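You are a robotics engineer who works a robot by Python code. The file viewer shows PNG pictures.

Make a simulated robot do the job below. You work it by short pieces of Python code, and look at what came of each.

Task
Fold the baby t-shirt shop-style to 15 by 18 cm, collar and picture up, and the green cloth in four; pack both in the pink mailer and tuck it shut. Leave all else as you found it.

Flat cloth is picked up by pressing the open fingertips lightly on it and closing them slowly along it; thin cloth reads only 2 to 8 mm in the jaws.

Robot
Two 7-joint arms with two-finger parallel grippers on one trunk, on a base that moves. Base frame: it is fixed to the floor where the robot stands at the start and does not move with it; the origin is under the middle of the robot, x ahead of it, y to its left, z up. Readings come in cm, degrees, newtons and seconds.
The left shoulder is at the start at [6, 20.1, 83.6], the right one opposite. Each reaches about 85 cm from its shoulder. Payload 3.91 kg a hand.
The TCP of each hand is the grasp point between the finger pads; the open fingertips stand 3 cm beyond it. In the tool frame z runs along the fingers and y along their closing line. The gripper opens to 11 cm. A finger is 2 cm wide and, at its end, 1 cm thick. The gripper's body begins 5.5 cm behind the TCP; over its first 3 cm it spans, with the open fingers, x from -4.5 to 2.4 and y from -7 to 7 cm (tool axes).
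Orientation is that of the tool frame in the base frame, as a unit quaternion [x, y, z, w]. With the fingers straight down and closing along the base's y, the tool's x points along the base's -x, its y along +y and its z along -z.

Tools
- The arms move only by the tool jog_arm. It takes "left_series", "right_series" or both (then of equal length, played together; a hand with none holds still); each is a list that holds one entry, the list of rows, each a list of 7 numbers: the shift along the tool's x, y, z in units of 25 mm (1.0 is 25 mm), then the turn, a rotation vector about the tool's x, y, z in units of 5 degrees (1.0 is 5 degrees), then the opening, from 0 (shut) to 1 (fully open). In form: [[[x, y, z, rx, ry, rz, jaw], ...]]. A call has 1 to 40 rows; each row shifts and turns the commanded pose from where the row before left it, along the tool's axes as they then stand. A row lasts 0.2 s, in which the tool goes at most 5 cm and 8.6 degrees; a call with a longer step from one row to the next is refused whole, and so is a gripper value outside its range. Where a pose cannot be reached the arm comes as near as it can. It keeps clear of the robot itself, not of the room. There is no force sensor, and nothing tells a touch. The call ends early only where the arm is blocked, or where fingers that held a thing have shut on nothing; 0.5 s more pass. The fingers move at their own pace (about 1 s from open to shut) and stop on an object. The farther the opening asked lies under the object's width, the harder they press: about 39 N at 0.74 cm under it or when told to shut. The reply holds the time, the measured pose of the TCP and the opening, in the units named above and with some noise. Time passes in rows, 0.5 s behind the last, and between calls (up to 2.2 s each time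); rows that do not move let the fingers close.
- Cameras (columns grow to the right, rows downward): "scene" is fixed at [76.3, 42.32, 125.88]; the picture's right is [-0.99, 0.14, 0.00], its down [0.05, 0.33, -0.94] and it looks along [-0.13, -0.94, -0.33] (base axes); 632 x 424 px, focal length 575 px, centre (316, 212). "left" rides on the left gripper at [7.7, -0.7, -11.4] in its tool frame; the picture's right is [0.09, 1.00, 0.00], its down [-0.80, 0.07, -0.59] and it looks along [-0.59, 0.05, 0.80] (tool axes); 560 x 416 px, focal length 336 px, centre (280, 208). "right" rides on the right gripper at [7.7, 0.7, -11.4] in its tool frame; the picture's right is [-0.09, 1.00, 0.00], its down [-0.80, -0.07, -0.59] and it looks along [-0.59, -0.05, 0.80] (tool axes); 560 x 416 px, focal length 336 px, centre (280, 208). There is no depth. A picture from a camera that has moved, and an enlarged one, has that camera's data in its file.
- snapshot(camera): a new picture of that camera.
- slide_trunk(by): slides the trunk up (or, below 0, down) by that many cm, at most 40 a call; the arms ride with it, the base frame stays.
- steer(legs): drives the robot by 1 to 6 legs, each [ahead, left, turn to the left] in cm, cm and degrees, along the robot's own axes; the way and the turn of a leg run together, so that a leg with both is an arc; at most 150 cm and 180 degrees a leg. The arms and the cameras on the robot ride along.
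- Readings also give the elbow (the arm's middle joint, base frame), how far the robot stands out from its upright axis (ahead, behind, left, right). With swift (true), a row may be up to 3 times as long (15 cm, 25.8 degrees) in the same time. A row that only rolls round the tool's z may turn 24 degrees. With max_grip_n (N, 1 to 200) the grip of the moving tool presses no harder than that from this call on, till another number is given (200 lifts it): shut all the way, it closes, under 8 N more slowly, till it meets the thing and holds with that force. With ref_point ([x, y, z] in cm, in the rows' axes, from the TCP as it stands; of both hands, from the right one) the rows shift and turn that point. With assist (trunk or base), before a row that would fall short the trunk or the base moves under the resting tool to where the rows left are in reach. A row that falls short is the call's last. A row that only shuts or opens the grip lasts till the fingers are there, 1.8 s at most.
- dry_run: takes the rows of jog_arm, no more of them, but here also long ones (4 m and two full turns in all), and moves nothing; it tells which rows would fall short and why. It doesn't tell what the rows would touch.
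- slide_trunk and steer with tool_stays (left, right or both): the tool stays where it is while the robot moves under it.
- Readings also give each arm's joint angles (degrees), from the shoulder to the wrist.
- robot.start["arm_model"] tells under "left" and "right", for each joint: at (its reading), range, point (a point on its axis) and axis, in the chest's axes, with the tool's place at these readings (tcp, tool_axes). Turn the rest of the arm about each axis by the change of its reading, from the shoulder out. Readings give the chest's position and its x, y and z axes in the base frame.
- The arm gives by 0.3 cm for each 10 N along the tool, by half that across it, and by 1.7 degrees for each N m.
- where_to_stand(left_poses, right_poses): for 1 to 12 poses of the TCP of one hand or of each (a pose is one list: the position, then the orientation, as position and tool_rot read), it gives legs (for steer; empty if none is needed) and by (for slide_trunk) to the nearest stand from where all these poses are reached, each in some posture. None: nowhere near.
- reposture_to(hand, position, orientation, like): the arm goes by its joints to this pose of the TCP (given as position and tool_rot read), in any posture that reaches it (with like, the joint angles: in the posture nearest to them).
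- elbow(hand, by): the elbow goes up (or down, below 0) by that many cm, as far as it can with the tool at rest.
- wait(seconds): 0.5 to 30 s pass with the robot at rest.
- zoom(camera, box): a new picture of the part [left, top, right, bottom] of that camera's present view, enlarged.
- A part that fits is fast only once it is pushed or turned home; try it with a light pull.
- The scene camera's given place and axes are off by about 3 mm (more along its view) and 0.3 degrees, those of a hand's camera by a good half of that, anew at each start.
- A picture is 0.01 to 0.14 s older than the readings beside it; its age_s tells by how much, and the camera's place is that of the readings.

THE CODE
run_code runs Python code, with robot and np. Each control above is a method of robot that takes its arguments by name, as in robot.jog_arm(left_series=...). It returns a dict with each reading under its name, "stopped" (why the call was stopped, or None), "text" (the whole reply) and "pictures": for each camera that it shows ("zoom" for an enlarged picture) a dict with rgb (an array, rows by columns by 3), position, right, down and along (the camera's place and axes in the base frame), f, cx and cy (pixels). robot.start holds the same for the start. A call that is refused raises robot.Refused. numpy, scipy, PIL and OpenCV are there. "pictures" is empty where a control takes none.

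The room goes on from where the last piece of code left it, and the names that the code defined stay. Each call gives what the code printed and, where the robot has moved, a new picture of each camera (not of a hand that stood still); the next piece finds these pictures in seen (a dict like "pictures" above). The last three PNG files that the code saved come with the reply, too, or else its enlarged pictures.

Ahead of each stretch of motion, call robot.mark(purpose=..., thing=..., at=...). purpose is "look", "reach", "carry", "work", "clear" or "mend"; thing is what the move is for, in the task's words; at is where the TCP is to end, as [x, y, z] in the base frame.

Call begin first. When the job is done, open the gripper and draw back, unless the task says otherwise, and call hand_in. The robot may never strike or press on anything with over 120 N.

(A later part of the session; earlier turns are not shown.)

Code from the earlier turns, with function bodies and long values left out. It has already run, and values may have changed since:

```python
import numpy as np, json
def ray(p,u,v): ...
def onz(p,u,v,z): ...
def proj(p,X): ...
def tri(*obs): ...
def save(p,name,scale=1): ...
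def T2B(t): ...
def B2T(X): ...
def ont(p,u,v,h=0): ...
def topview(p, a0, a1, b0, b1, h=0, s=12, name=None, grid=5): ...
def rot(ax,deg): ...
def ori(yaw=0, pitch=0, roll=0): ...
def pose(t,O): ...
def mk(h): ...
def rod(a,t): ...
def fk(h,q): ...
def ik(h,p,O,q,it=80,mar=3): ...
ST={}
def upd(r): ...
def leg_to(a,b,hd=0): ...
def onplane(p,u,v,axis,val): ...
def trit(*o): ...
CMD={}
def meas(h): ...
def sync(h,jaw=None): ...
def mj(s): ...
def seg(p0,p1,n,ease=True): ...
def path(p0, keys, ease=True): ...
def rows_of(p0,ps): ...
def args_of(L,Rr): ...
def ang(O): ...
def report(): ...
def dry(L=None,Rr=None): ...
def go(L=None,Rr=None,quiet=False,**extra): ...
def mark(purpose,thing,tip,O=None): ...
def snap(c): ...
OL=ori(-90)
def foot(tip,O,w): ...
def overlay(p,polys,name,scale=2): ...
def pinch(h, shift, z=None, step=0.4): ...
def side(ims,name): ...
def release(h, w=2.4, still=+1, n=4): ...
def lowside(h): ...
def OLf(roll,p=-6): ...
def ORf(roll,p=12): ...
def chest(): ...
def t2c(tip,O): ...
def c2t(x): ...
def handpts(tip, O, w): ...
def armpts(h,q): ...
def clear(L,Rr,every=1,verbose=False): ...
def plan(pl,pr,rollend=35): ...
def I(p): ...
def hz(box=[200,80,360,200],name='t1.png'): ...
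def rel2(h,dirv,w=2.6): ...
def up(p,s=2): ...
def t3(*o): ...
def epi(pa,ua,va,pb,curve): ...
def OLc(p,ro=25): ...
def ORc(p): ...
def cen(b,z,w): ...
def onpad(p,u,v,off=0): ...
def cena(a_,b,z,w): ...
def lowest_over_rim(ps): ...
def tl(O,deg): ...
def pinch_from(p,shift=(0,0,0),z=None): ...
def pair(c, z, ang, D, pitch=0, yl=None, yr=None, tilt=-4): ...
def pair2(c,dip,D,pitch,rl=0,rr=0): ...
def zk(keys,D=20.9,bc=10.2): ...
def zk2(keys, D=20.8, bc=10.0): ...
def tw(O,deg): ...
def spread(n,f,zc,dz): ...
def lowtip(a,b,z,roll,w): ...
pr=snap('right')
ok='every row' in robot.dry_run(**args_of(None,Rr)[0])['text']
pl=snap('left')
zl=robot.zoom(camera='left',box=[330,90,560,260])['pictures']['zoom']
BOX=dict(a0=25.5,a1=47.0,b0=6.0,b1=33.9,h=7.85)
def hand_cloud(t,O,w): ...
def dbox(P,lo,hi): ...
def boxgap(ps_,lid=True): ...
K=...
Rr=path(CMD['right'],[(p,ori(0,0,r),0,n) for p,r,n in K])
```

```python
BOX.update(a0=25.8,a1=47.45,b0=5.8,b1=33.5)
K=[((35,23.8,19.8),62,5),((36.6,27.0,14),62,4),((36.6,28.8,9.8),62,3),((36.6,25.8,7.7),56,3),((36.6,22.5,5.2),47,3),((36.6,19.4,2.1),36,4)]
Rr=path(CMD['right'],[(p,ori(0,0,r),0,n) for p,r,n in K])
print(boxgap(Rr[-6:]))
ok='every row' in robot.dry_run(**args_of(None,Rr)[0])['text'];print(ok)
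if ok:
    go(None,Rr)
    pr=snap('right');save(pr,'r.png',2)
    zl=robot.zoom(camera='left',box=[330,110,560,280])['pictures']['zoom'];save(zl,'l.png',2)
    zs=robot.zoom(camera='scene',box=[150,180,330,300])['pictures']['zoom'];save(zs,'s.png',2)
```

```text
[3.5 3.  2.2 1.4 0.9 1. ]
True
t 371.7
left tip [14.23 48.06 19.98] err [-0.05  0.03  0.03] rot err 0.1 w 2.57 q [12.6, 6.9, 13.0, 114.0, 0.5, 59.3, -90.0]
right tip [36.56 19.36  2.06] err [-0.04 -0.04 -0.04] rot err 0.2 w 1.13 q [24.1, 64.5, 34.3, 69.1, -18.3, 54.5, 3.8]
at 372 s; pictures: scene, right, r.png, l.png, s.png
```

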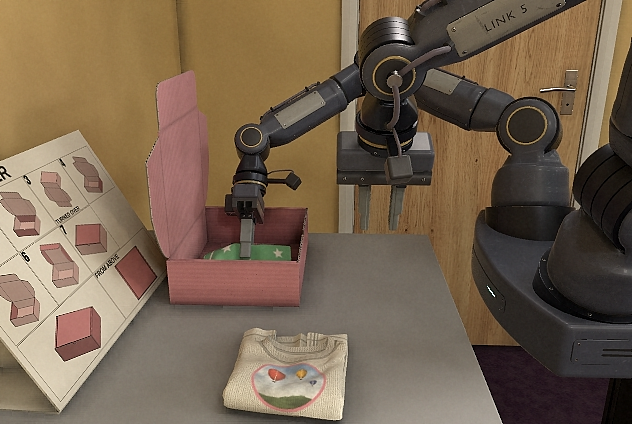

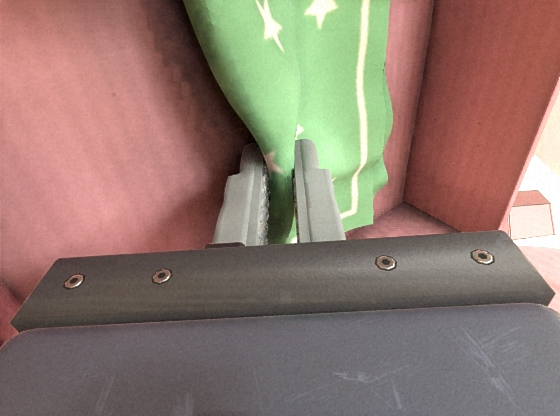

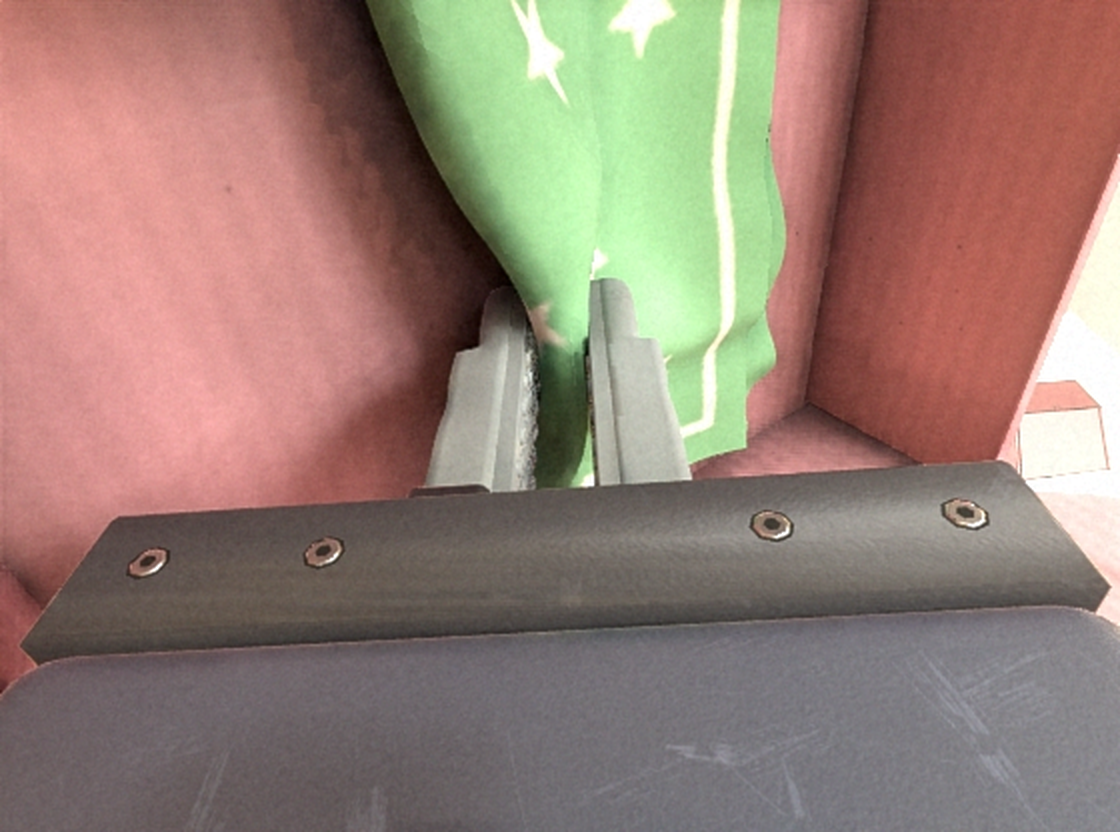

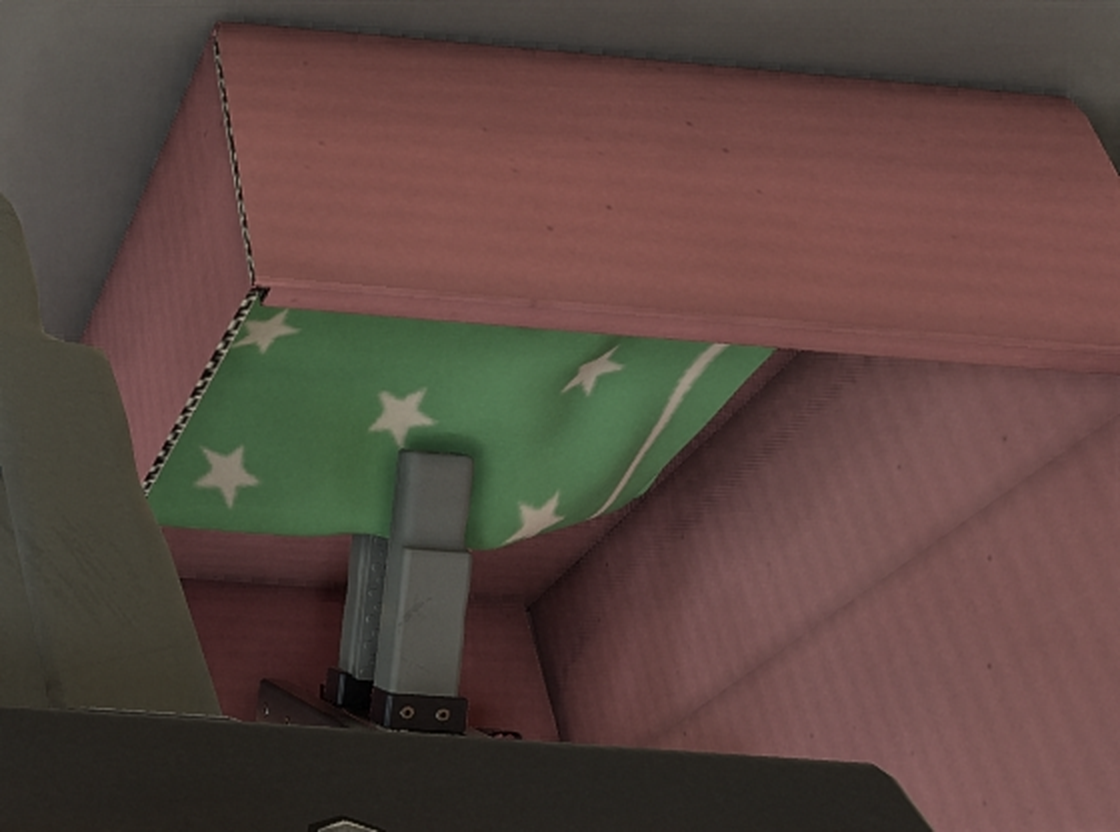

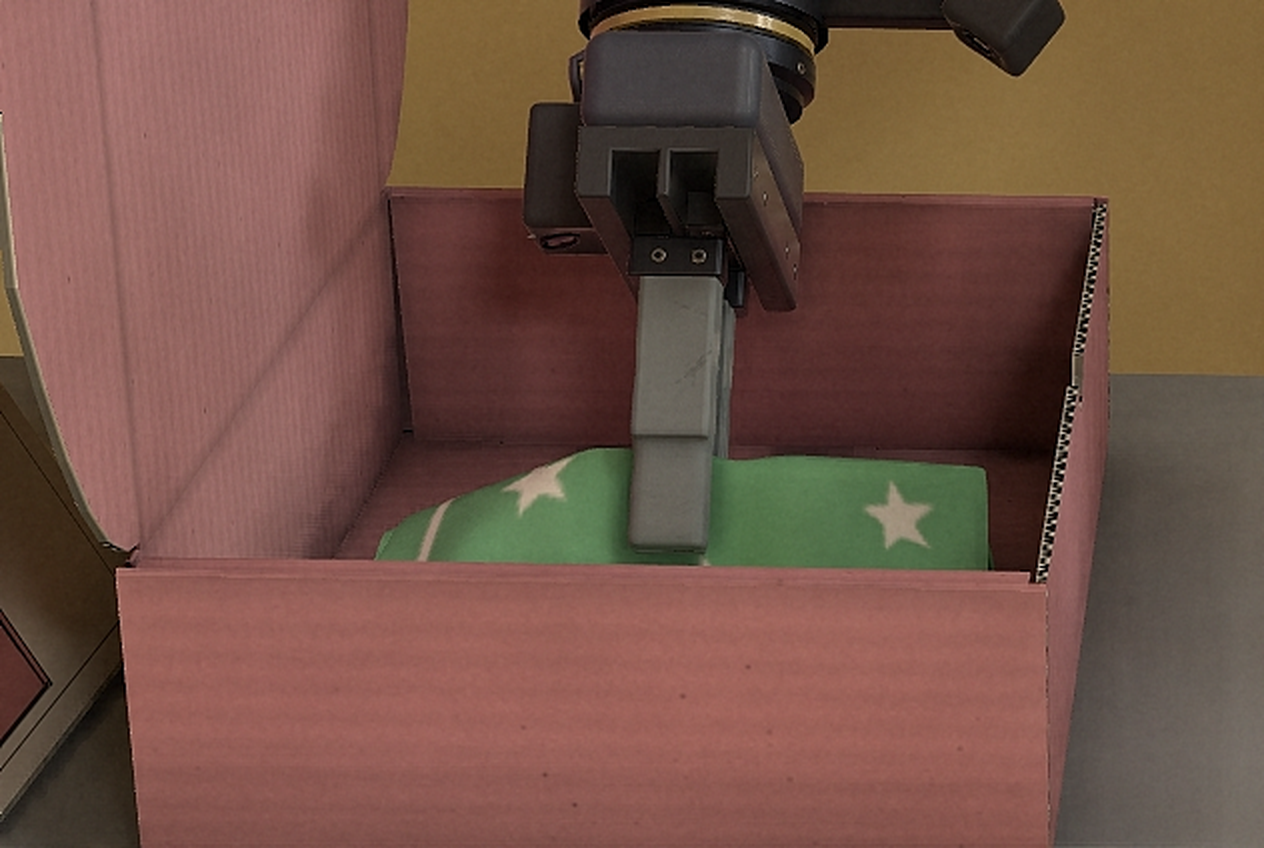

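```python
t,O,_=CMD['right']
Rr=[(t,O,1.8),(t+[0,0,0.1],O,2.4),(t+[0,0,0.15],O,2.9),(t+[0,0,0.15],O,2.9)]
Rr+=path(Rr[-1],[((36.6,17.0,4.6),ori(0,0,33),2.9,4),((36,16.5,10),ori(0,0,22),2.9,3),((31.5,20,15),ori(0,0,4),3.5,4)])
print(boxgap(Rr))
ok='every row' in robot.dry_run(**args_of(None,Rr)[0])['text'];print(ok)
if ok:
    mark('clear','green cloth',Rr[-1][0],Rr[-1][1])
    go(None,Rr)
    pr=snap('right');save(pr,'r.png',2);topview(pr,22,50,3,37,0.8,26,'t1.png',5)
    zl=robot.zoom(camera='left',box=[330,110,560,280])['pictures']['zoom'];save(zl,'l.png',2)
```

```text
[1.  1.1 1.1 1.1 1.1 1.  0.8 1.  2.7 3.7 4.1 4.9 6.5 7.9 8.2]
True
t 375.7
left tip [14.24 48.11 19.96] err [-0.04  0.09  0.01] rot err 0.1 w 2.57 q [12.6, 7.1, 13.0, 114.0, 0.4, 59.2, -90.0]
right tip [31.45 20.07 15.02] err [-0.05  0.07  0.02] rot err 0.2 w 3.51 q [-0.3, 43.8, 22.9, 78.3, -33.4, 69.2, 32.5]
at 376 s; pictures: scene, right, r.png, t1.png, l.png
```

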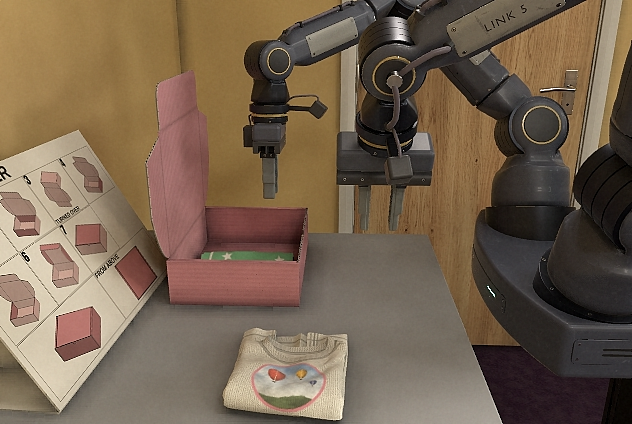

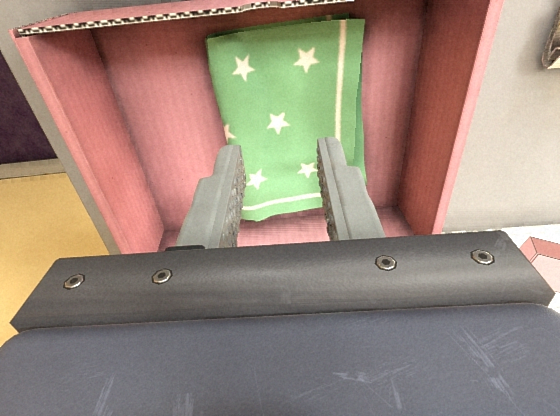

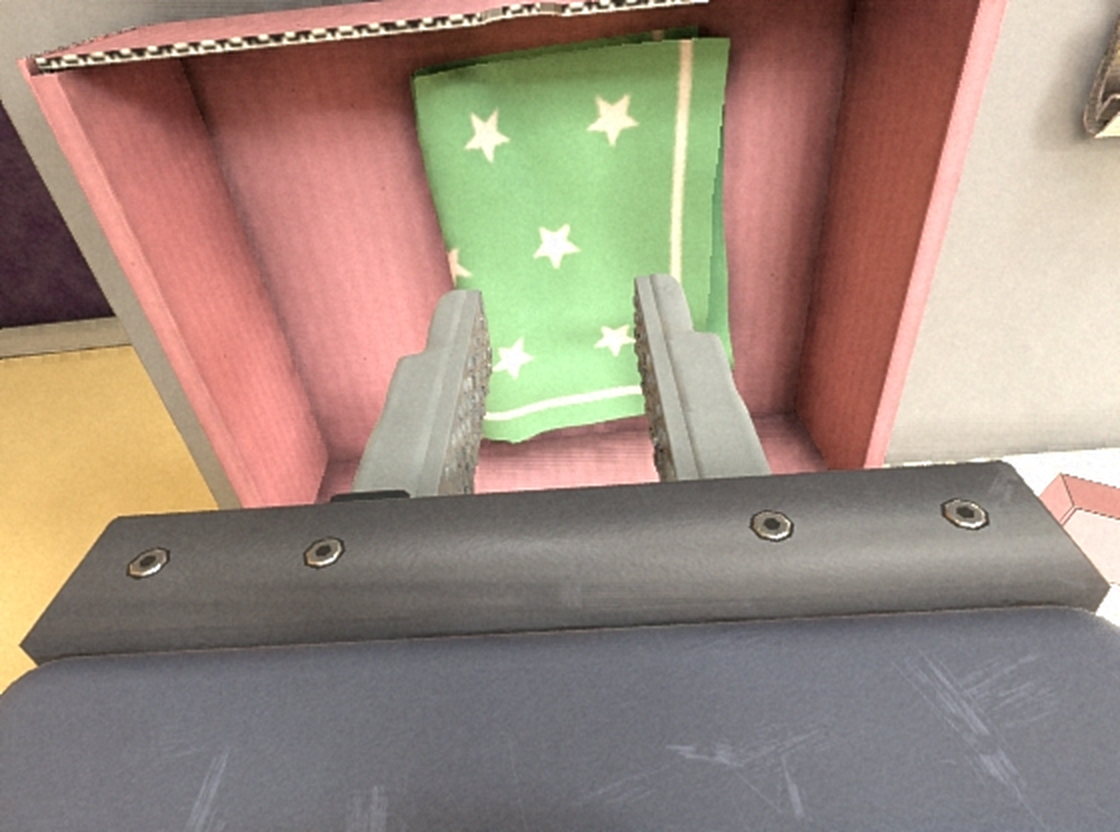

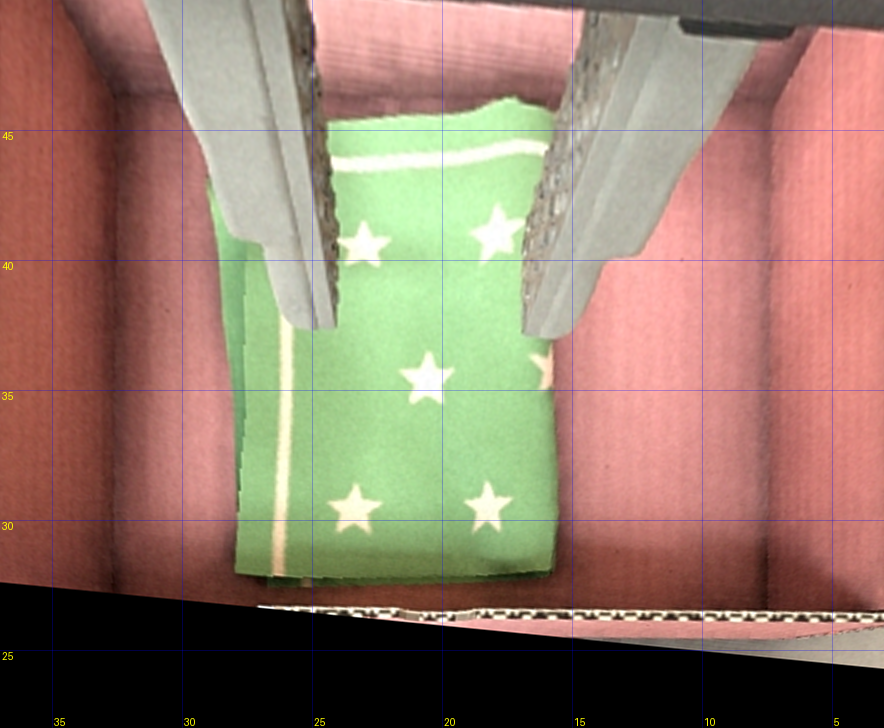

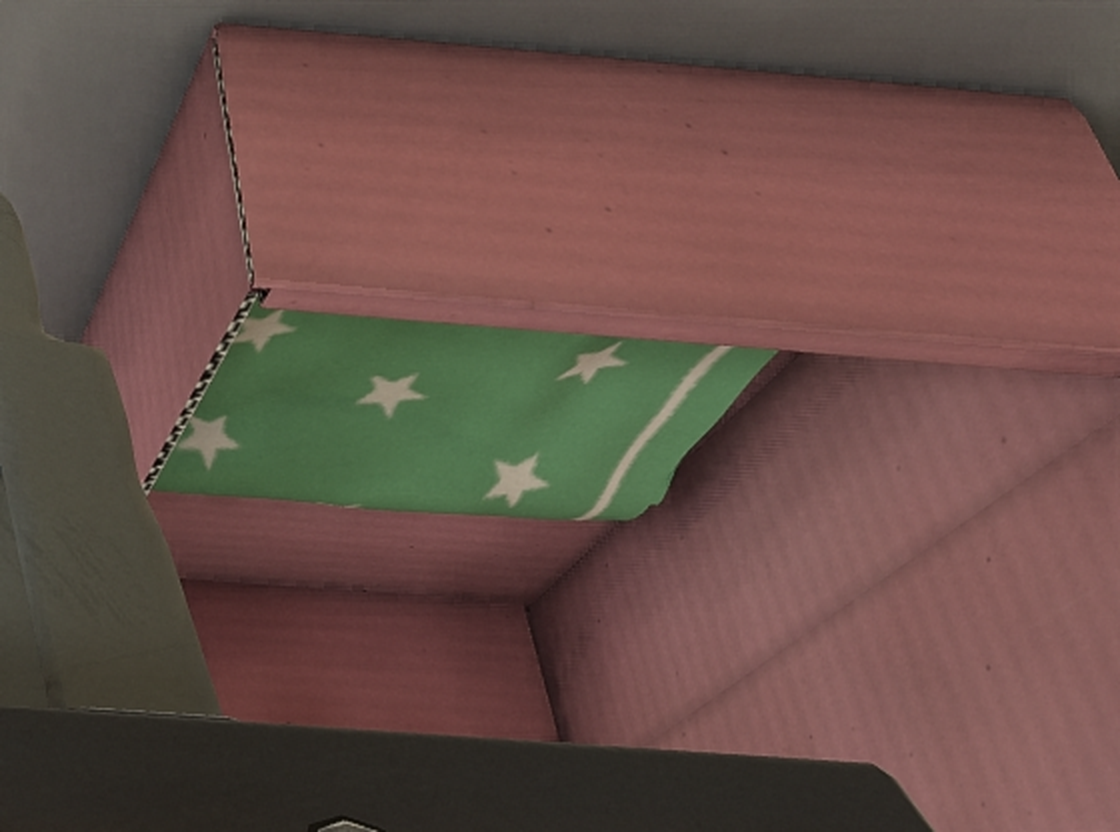

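```python
ps=snap('scene');topview(ps,12,40,38,68,2.3,26,'t1.png',5)
L=path(CMD['left'],[((22,51.5,12),ori(-90,0,-6),6,5),((25.6,52.6,4.5),OL,7,5)])
Rr=path(CMD['right'],[((24,6,16),ori(0,0,32),5,6),((14.5,-4,8),ori(0,0,70),6.5,6),((12.5,-2.5,2.2),ori(0,0,87),7,4)])
print(boxgap(Rr));dry(L,Rr);clear(L,Rr,3)
ok='every row' in robot.dry_run(**args_of(L,Rr)[0])['text'];print(ok)
if ok:
    mark('reach','baby t-shirt',(25.6,52.6,1.5),OL)
    go(L,Rr)
    pl=snap('left');pr=snap('right');save(pr,'r.png',2)
    zs=robot.zoom(camera='scene',box=[200,300,380,424])['pictures']['zoom'];save(zs,'s.png',2)
```

```text
[ 7.9  7.3  6.9  6.6  6.5  6.9  7.6  8.8 10.5 11.8 13.  13.9 14.1 14.3
 14.5 14.7]
left_series 16 rows; max step 3.0 cm 3.2 deg
right_series 16 rows; max step 3.7 cm 6.3 deg
every row is in reach
arm gap [24.7 28.7 28.7 28.7 28.7 28.7] q [  3.  39.   2.  99. -31.  46. -69.] [ 75.  70.  36.  75.   9.  94. -47.]
True
t 380.0
left tip [25.62 52.61  4.55] err [0.02 0.01 0.05] rot err 0.3 w 7.06 q [2.9, 38.7, 2.0, 99.1, -30.6, 45.7, -69.0]
right tip [12.44 -2.52  2.28] err [-0.06 -0.02  0.08] rot err 0.2 w 6.86 q [75.5, 69.1, 36.3, 75.7, 9.0, 93.9, -46.8]
at 380 s; pictures: scene, right, left, t1.png, r.png, s.png
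```

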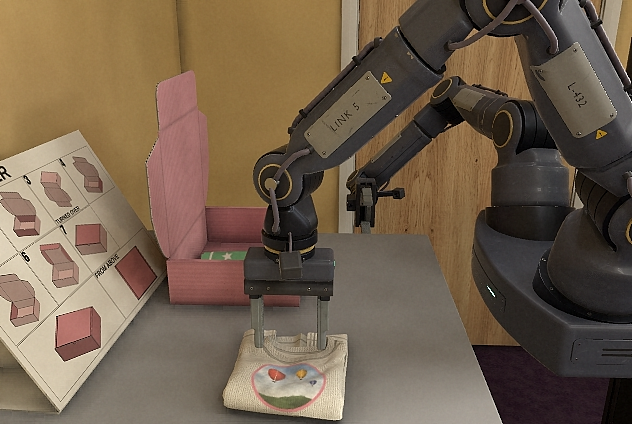

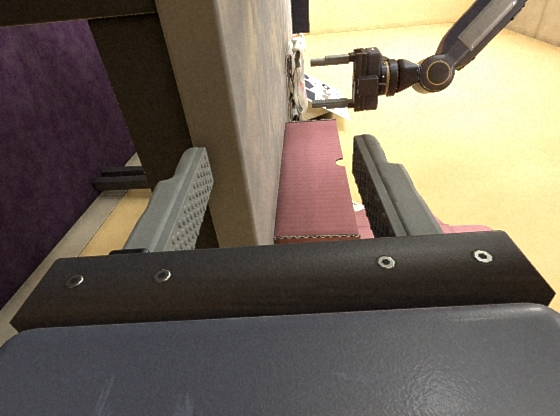

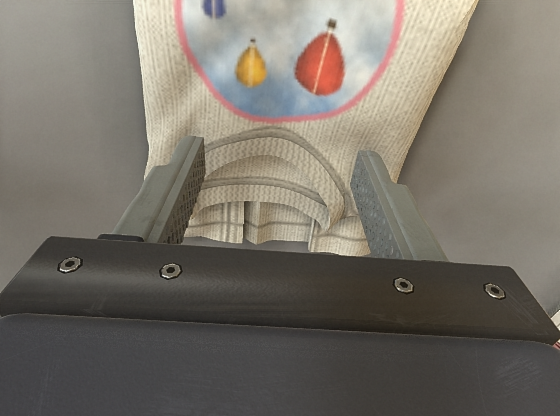

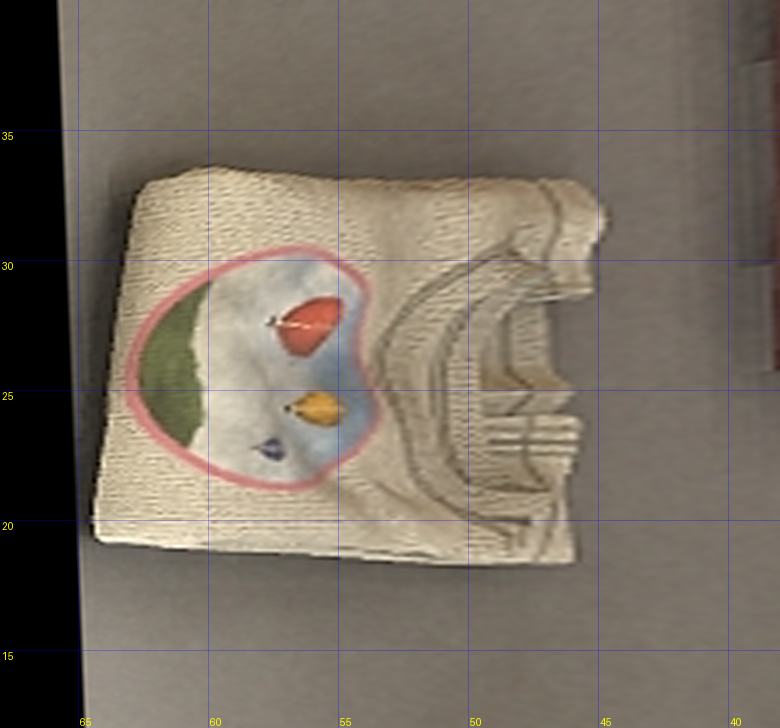

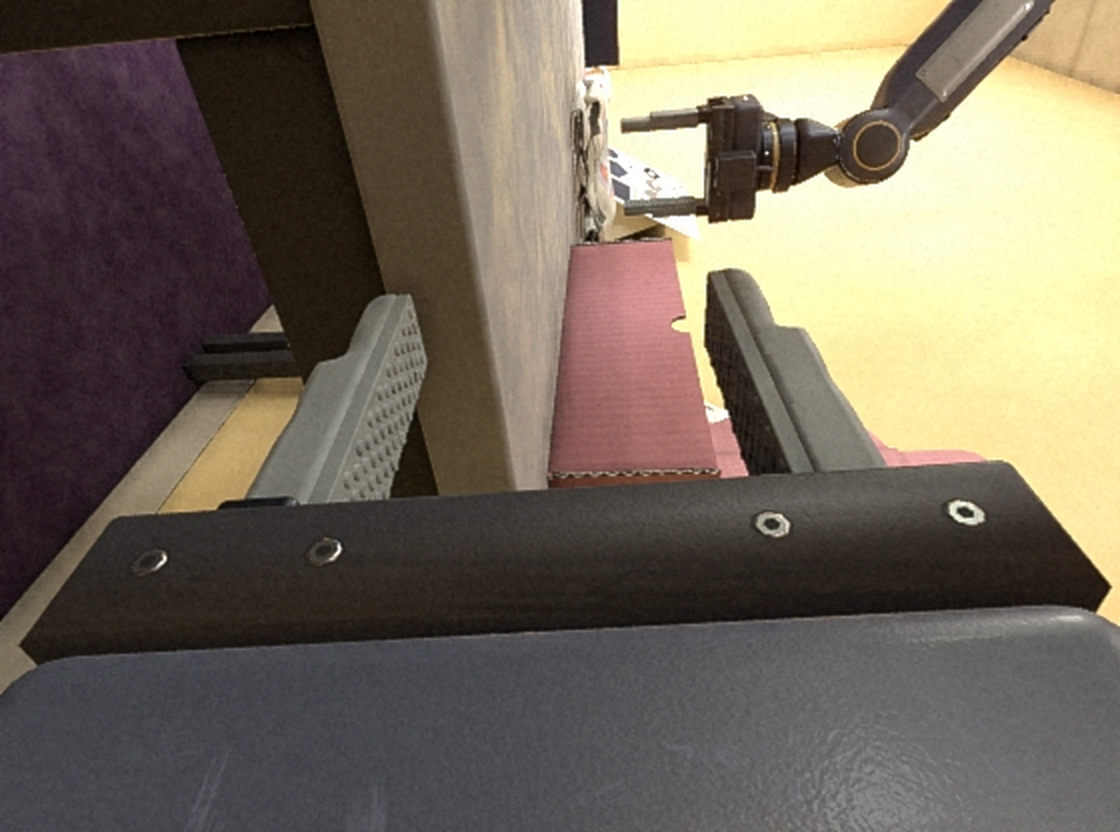

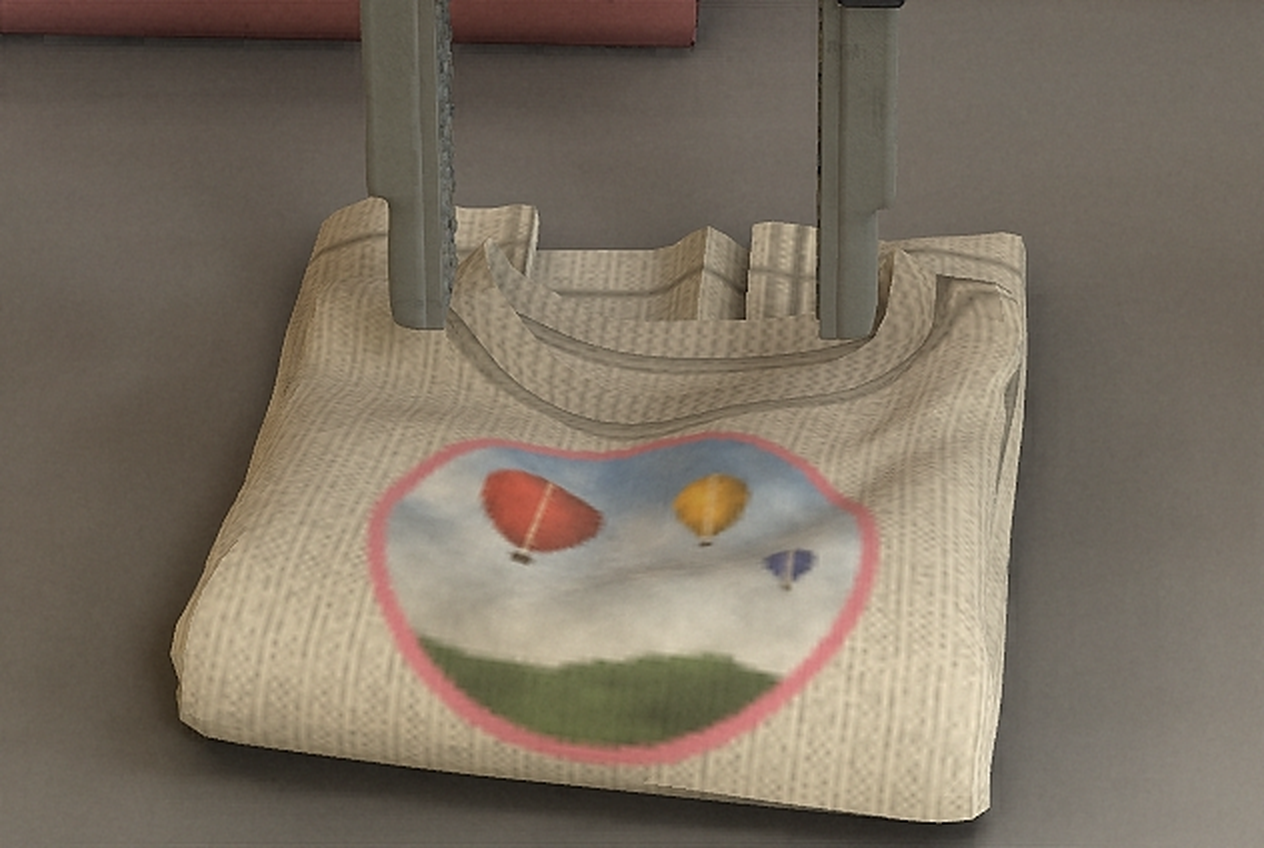

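```python
topview(pl,15,37,41,63,1.5,36,'t1.png',1)
print('edge top',[ont(pr,u/2,v/2,0) for u,v in((437,10),(470,220),(518,480))],'edge bottom',[ont(pr,u/2,v/2,-2.8) for u,v in((313,10),(360,200),(437,485))])
zr=robot.zoom(camera='right',box=[255,20,345,135])['pictures']['zoom'];save(zr,'r.png',2)
```

```text
edge top [array([ 6.04, -0.11,  0.  ]), array([10.57, -0.47,  0.  ]), array([19.74, -0.09,  0.  ])] edge bottom [array([ 5.82,  0.1 , -2.8 ]), array([ 9.97, -0.15, -2.8 ]), array([19.8 , -0.15, -2.8 ])]
at 380 s; pictures: t1.png, r.png
```

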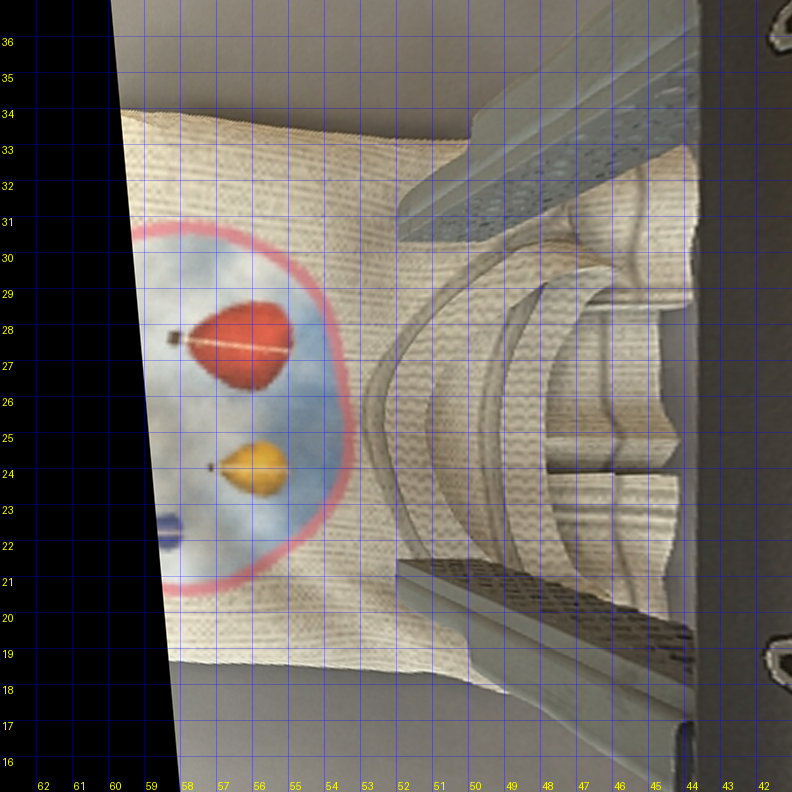

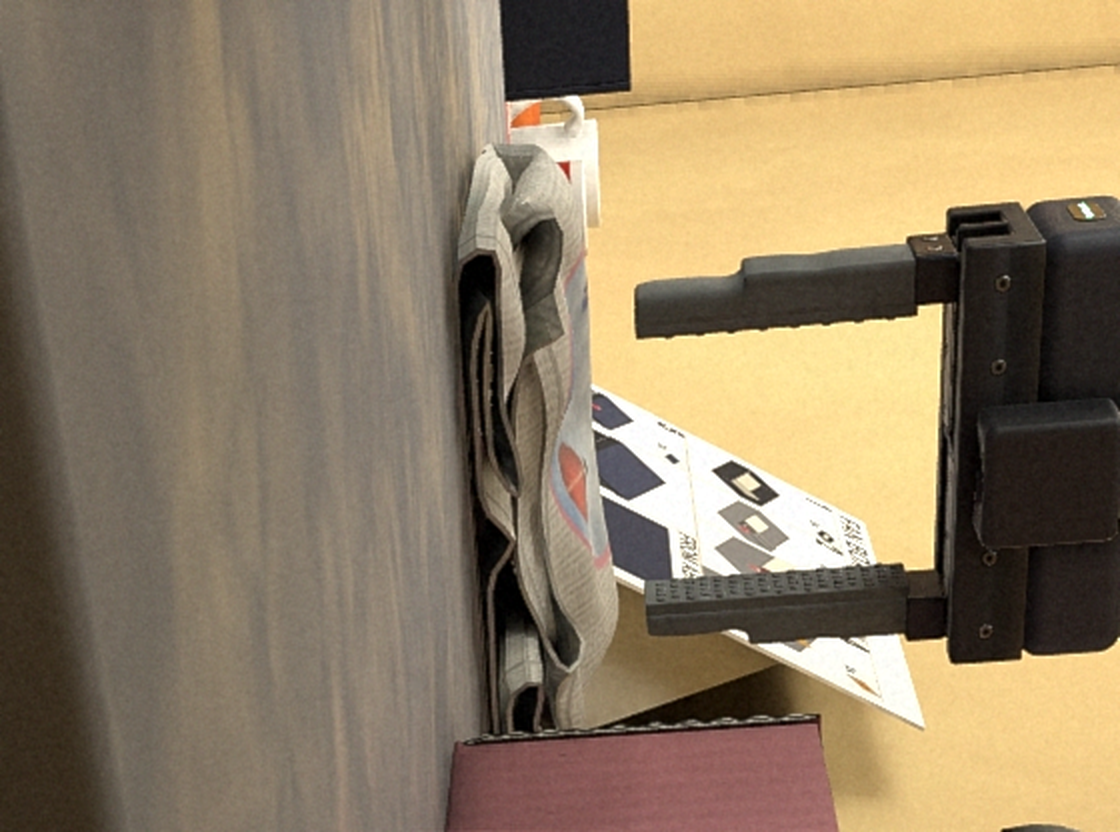

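```python
L=path(CMD['left'],[((25.7,53.0,2.4),OL,7,2),((25.7,53.0,1.1),OL,7,3)])
go(L,None)
zs=robot.zoom(camera='scene',box=[200,300,380,424])['pictures']['zoom'];save(zs,'s.png',2)
```

```text
t 381.6
left tip [25.69 53.08  1.18] err [-0.01  0.08  0.08] rot err 0.2 w 6.94 q [4.0, 42.9, 0.6, 98.9, -32.1, 41.5, -68.4]
right tip [12.44 -2.52  2.28] err [-0.06 -0.02  0.08] rot err 0.2 w 6.86 q [75.5, 69.1, 36.3, 75.7, 9.0, 93.9, -46.8]
at 382 s; pictures: scene, left, s.png
```

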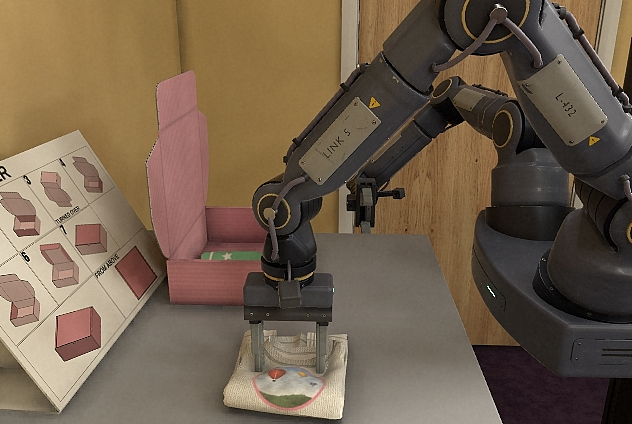

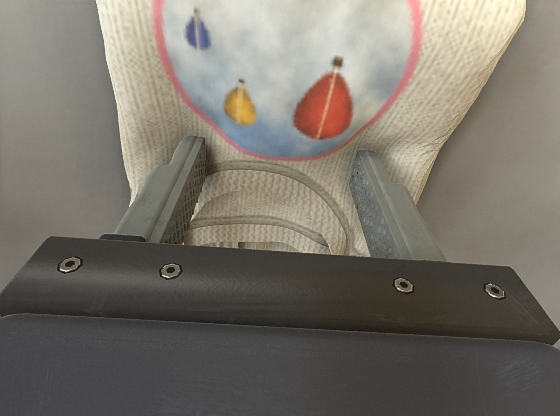

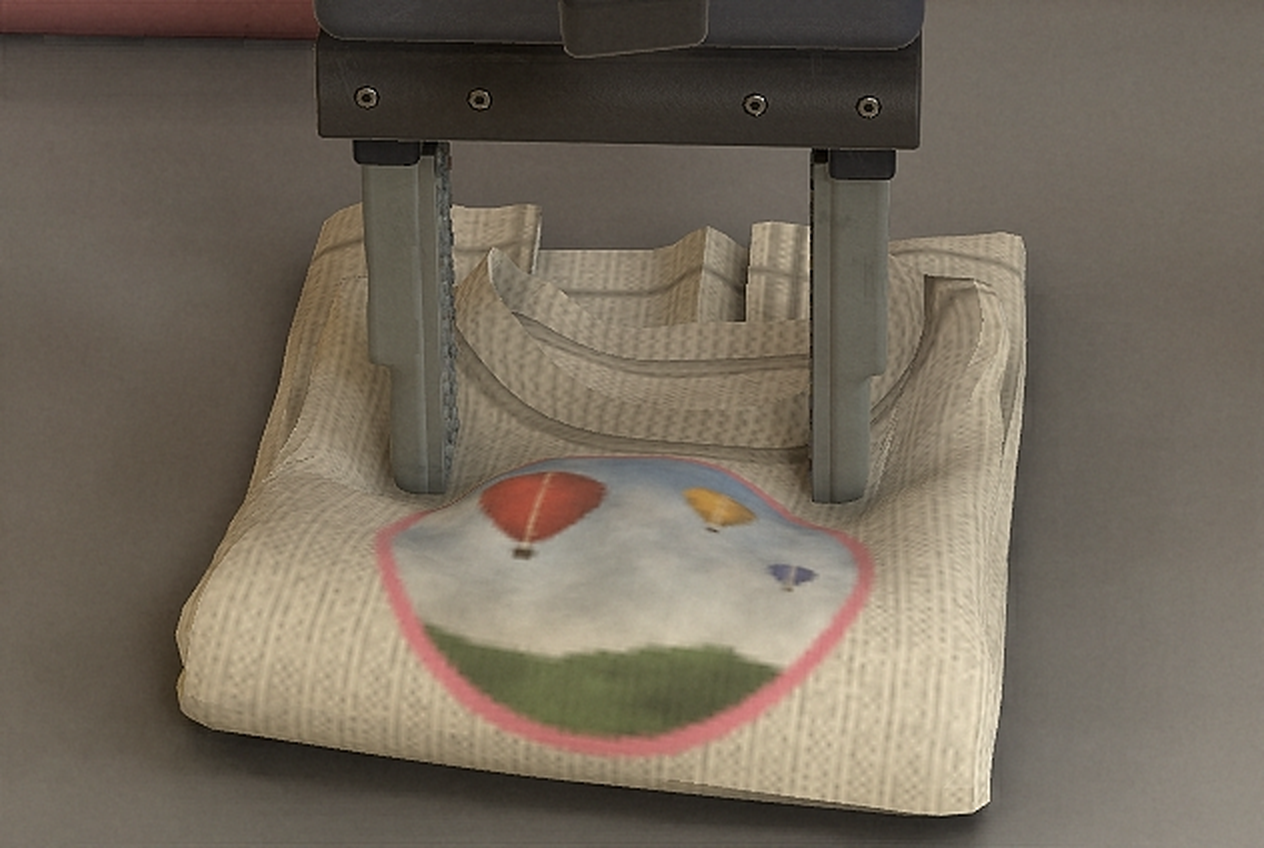

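```python
L=path(CMD['left'],[((25.7,53.0,0.95),OL,7,1),((21.5,50.6,0.95),OL,7,5)])
mark('carry','baby t-shirt',(12.5,1.8,1),OL)
go(L,None)
zs=robot.zoom(camera='scene',box=[225,295,405,419])['pictures']['zoom'];save(zs,'s.png',2)
```

```text
t 383.4
left tip [21.63 50.69  1.07] err [0.13 0.09 0.12] rot err 0.4 w 6.94 q [-0.4, 40.1, -1.3, 108.2, -34.3, 36.3, -61.7]
right tip [12.51 -2.51  2.29] err [ 0.01 -0.01  0.09] rot err 0.2 w 6.86 q [75.4, 69.2, 36.3, 75.6, 9.0, 93.9, -46.7]
at 383 s; pictures: scene, left, s.png
```

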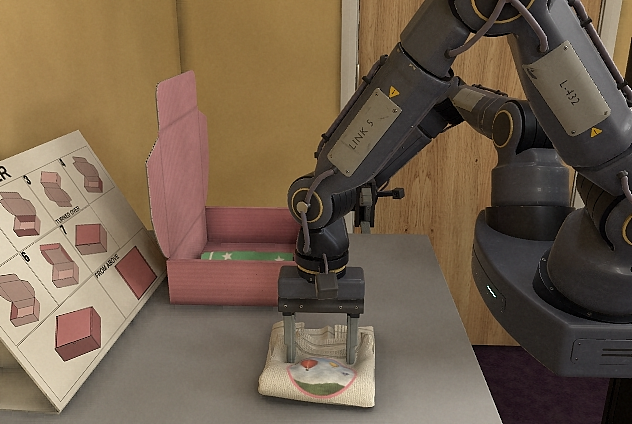

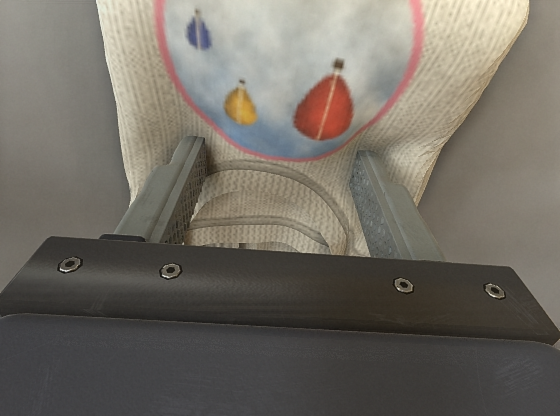

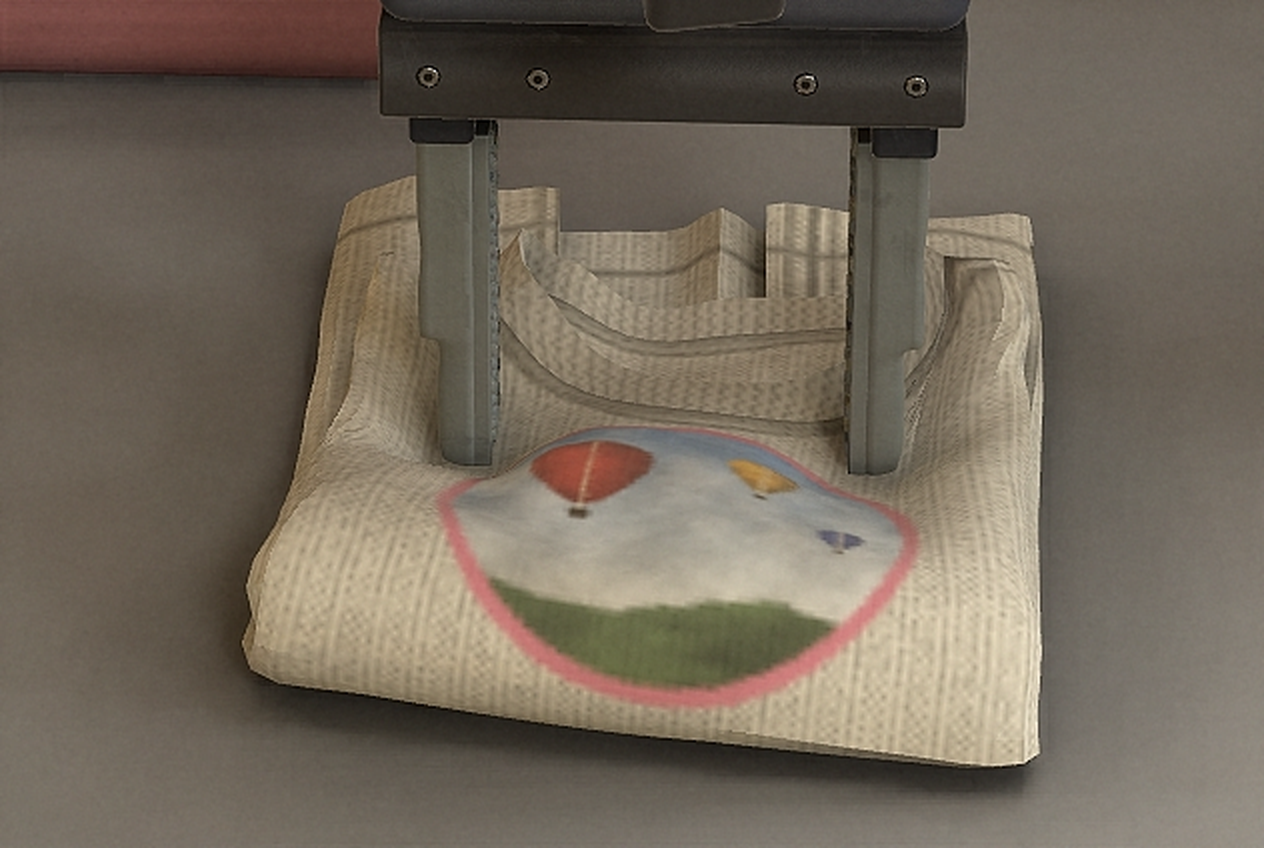

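```python
L=path(CMD['left'],[((15.5,43.5,0.97),OL,7,5),((13.0,32,1.0),OL,7,5),((12.6,18,1.03),OL,7,6),((12.6,7.0,1.05),OL,7,6)])
Rr=path(CMD['right'],[((12.5,-0.7,2.0),ori(0,0,88),7,10)])
dry(L,Rr);clear(L,Rr,3)
ok='every row' in robot.dry_run(**args_of(L,Rr)[0])['text'];print(ok)
if ok:
    go(L,Rr)
    pr=snap('right');save(pr,'r.png',2)
```

```text
left_series 22 rows; max step 2.5 cm 0.0 deg
right_series 22 rows; max step 0.3 cm 0.1 deg
every row is in reach
arm gap [28.7 28.7 28.7 25.3 21.2 14.6  8.1  4.8] q [-50.  73.   7.  72. -23.  54. -20.] [ 75.  70.  36.  78.   9.  92. -47.]
True
t 388.1
left tip [12.62  7.04  1.14] err [0.02 0.04 0.09] rot err 0.3 w 6.98 q [-49.8, 72.9, 7.4, 72.5, -23.9, 54.0, -19.3]
right tip [12.47 -0.7   2.05] err [-0.03 -0.    0.05] rot err 0.3 w 6.86 q [75.2, 69.7, 36.3, 78.6, 9.5, 91.2, -47.1]
at 388 s; pictures: scene, right, left, r.png
```

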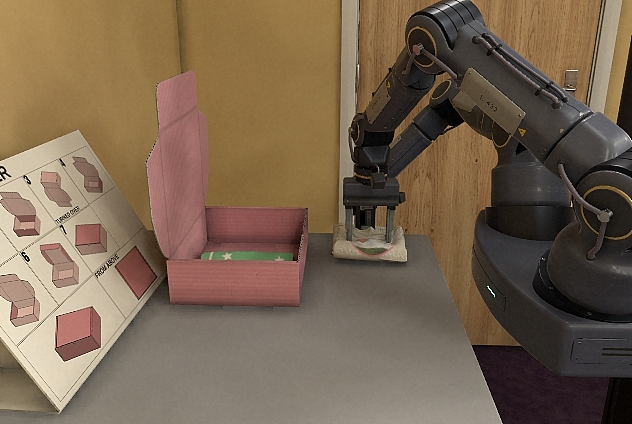

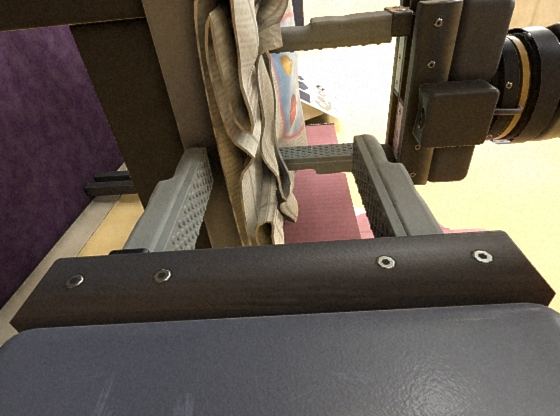

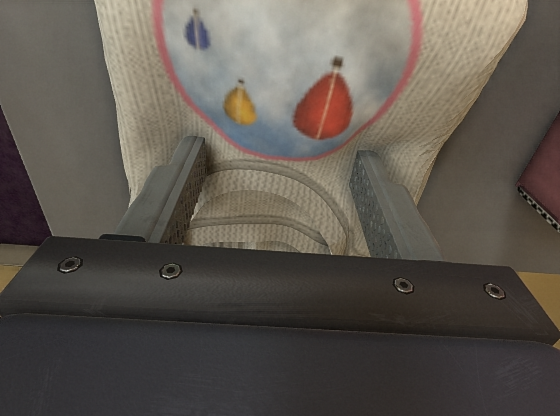

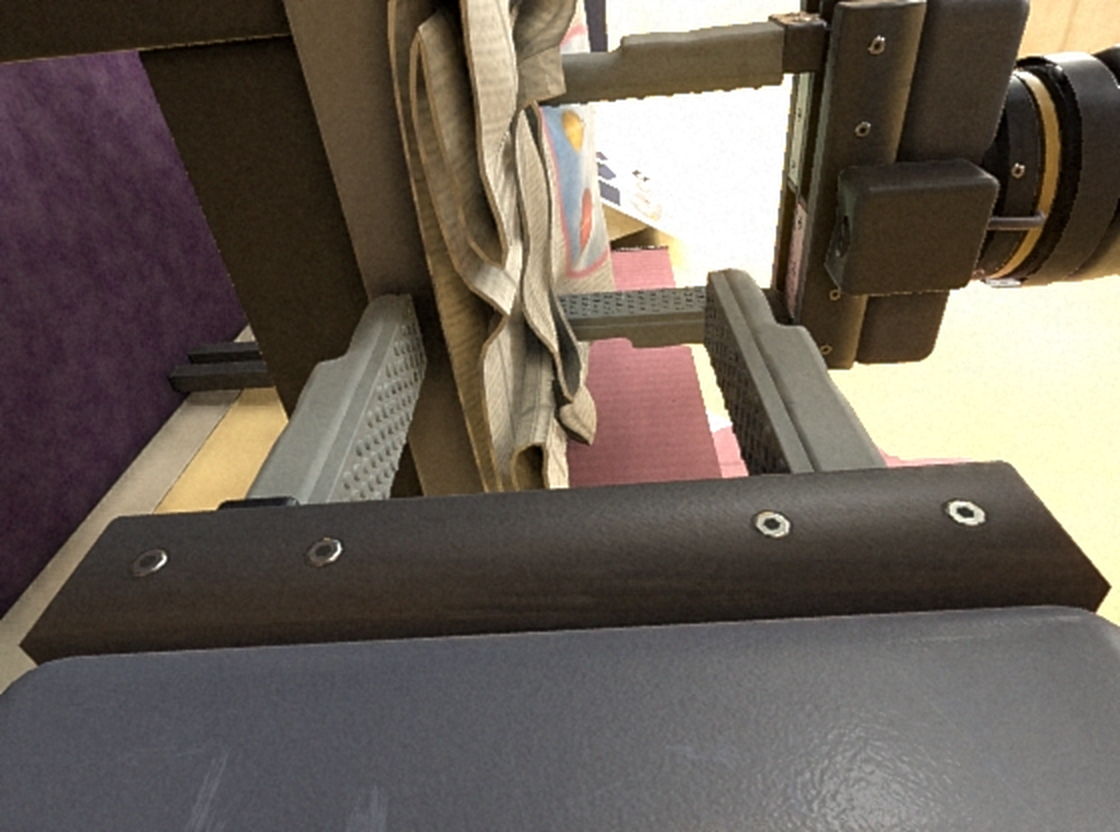

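```python
L=path(CMD['left'],[((12.6,6.6,1.05),OL,7,2),((12.6,1.8,1.05),OL,7,6)])
Rr=path(CMD['right'],[((12.5,-0.7,0.6),ori(0,0,88),8.2,4)])
ok='every row' in robot.dry_run(**args_of(L,Rr)[0])['text'];print(ok)
if ok:
    go(L,Rr)
    pr=snap('right');save(pr,'r.png',2)
    zs=robot.zoom(camera='scene',box=[310,190,430,270])['pictures']['zoom'];save(zs,'s.png',2)
```

```text
True
t 390.1
left tip [12.6   1.8   1.12] err [ 0.   -0.    0.07] rot err 0.4 w 6.98 q [-53.1, 80.2, 8.5, 58.1, -22.7, 61.1, -19.7]
right tip [12.5  -0.67  0.63] err [-0.    0.03  0.03] rot err 0.3 w 8.19 q [74.9, 71.8, 35.7, 76.8, 8.8, 91.3, -48.2]
at 391 s; pictures: scene, right, left, r.png, s.png
```

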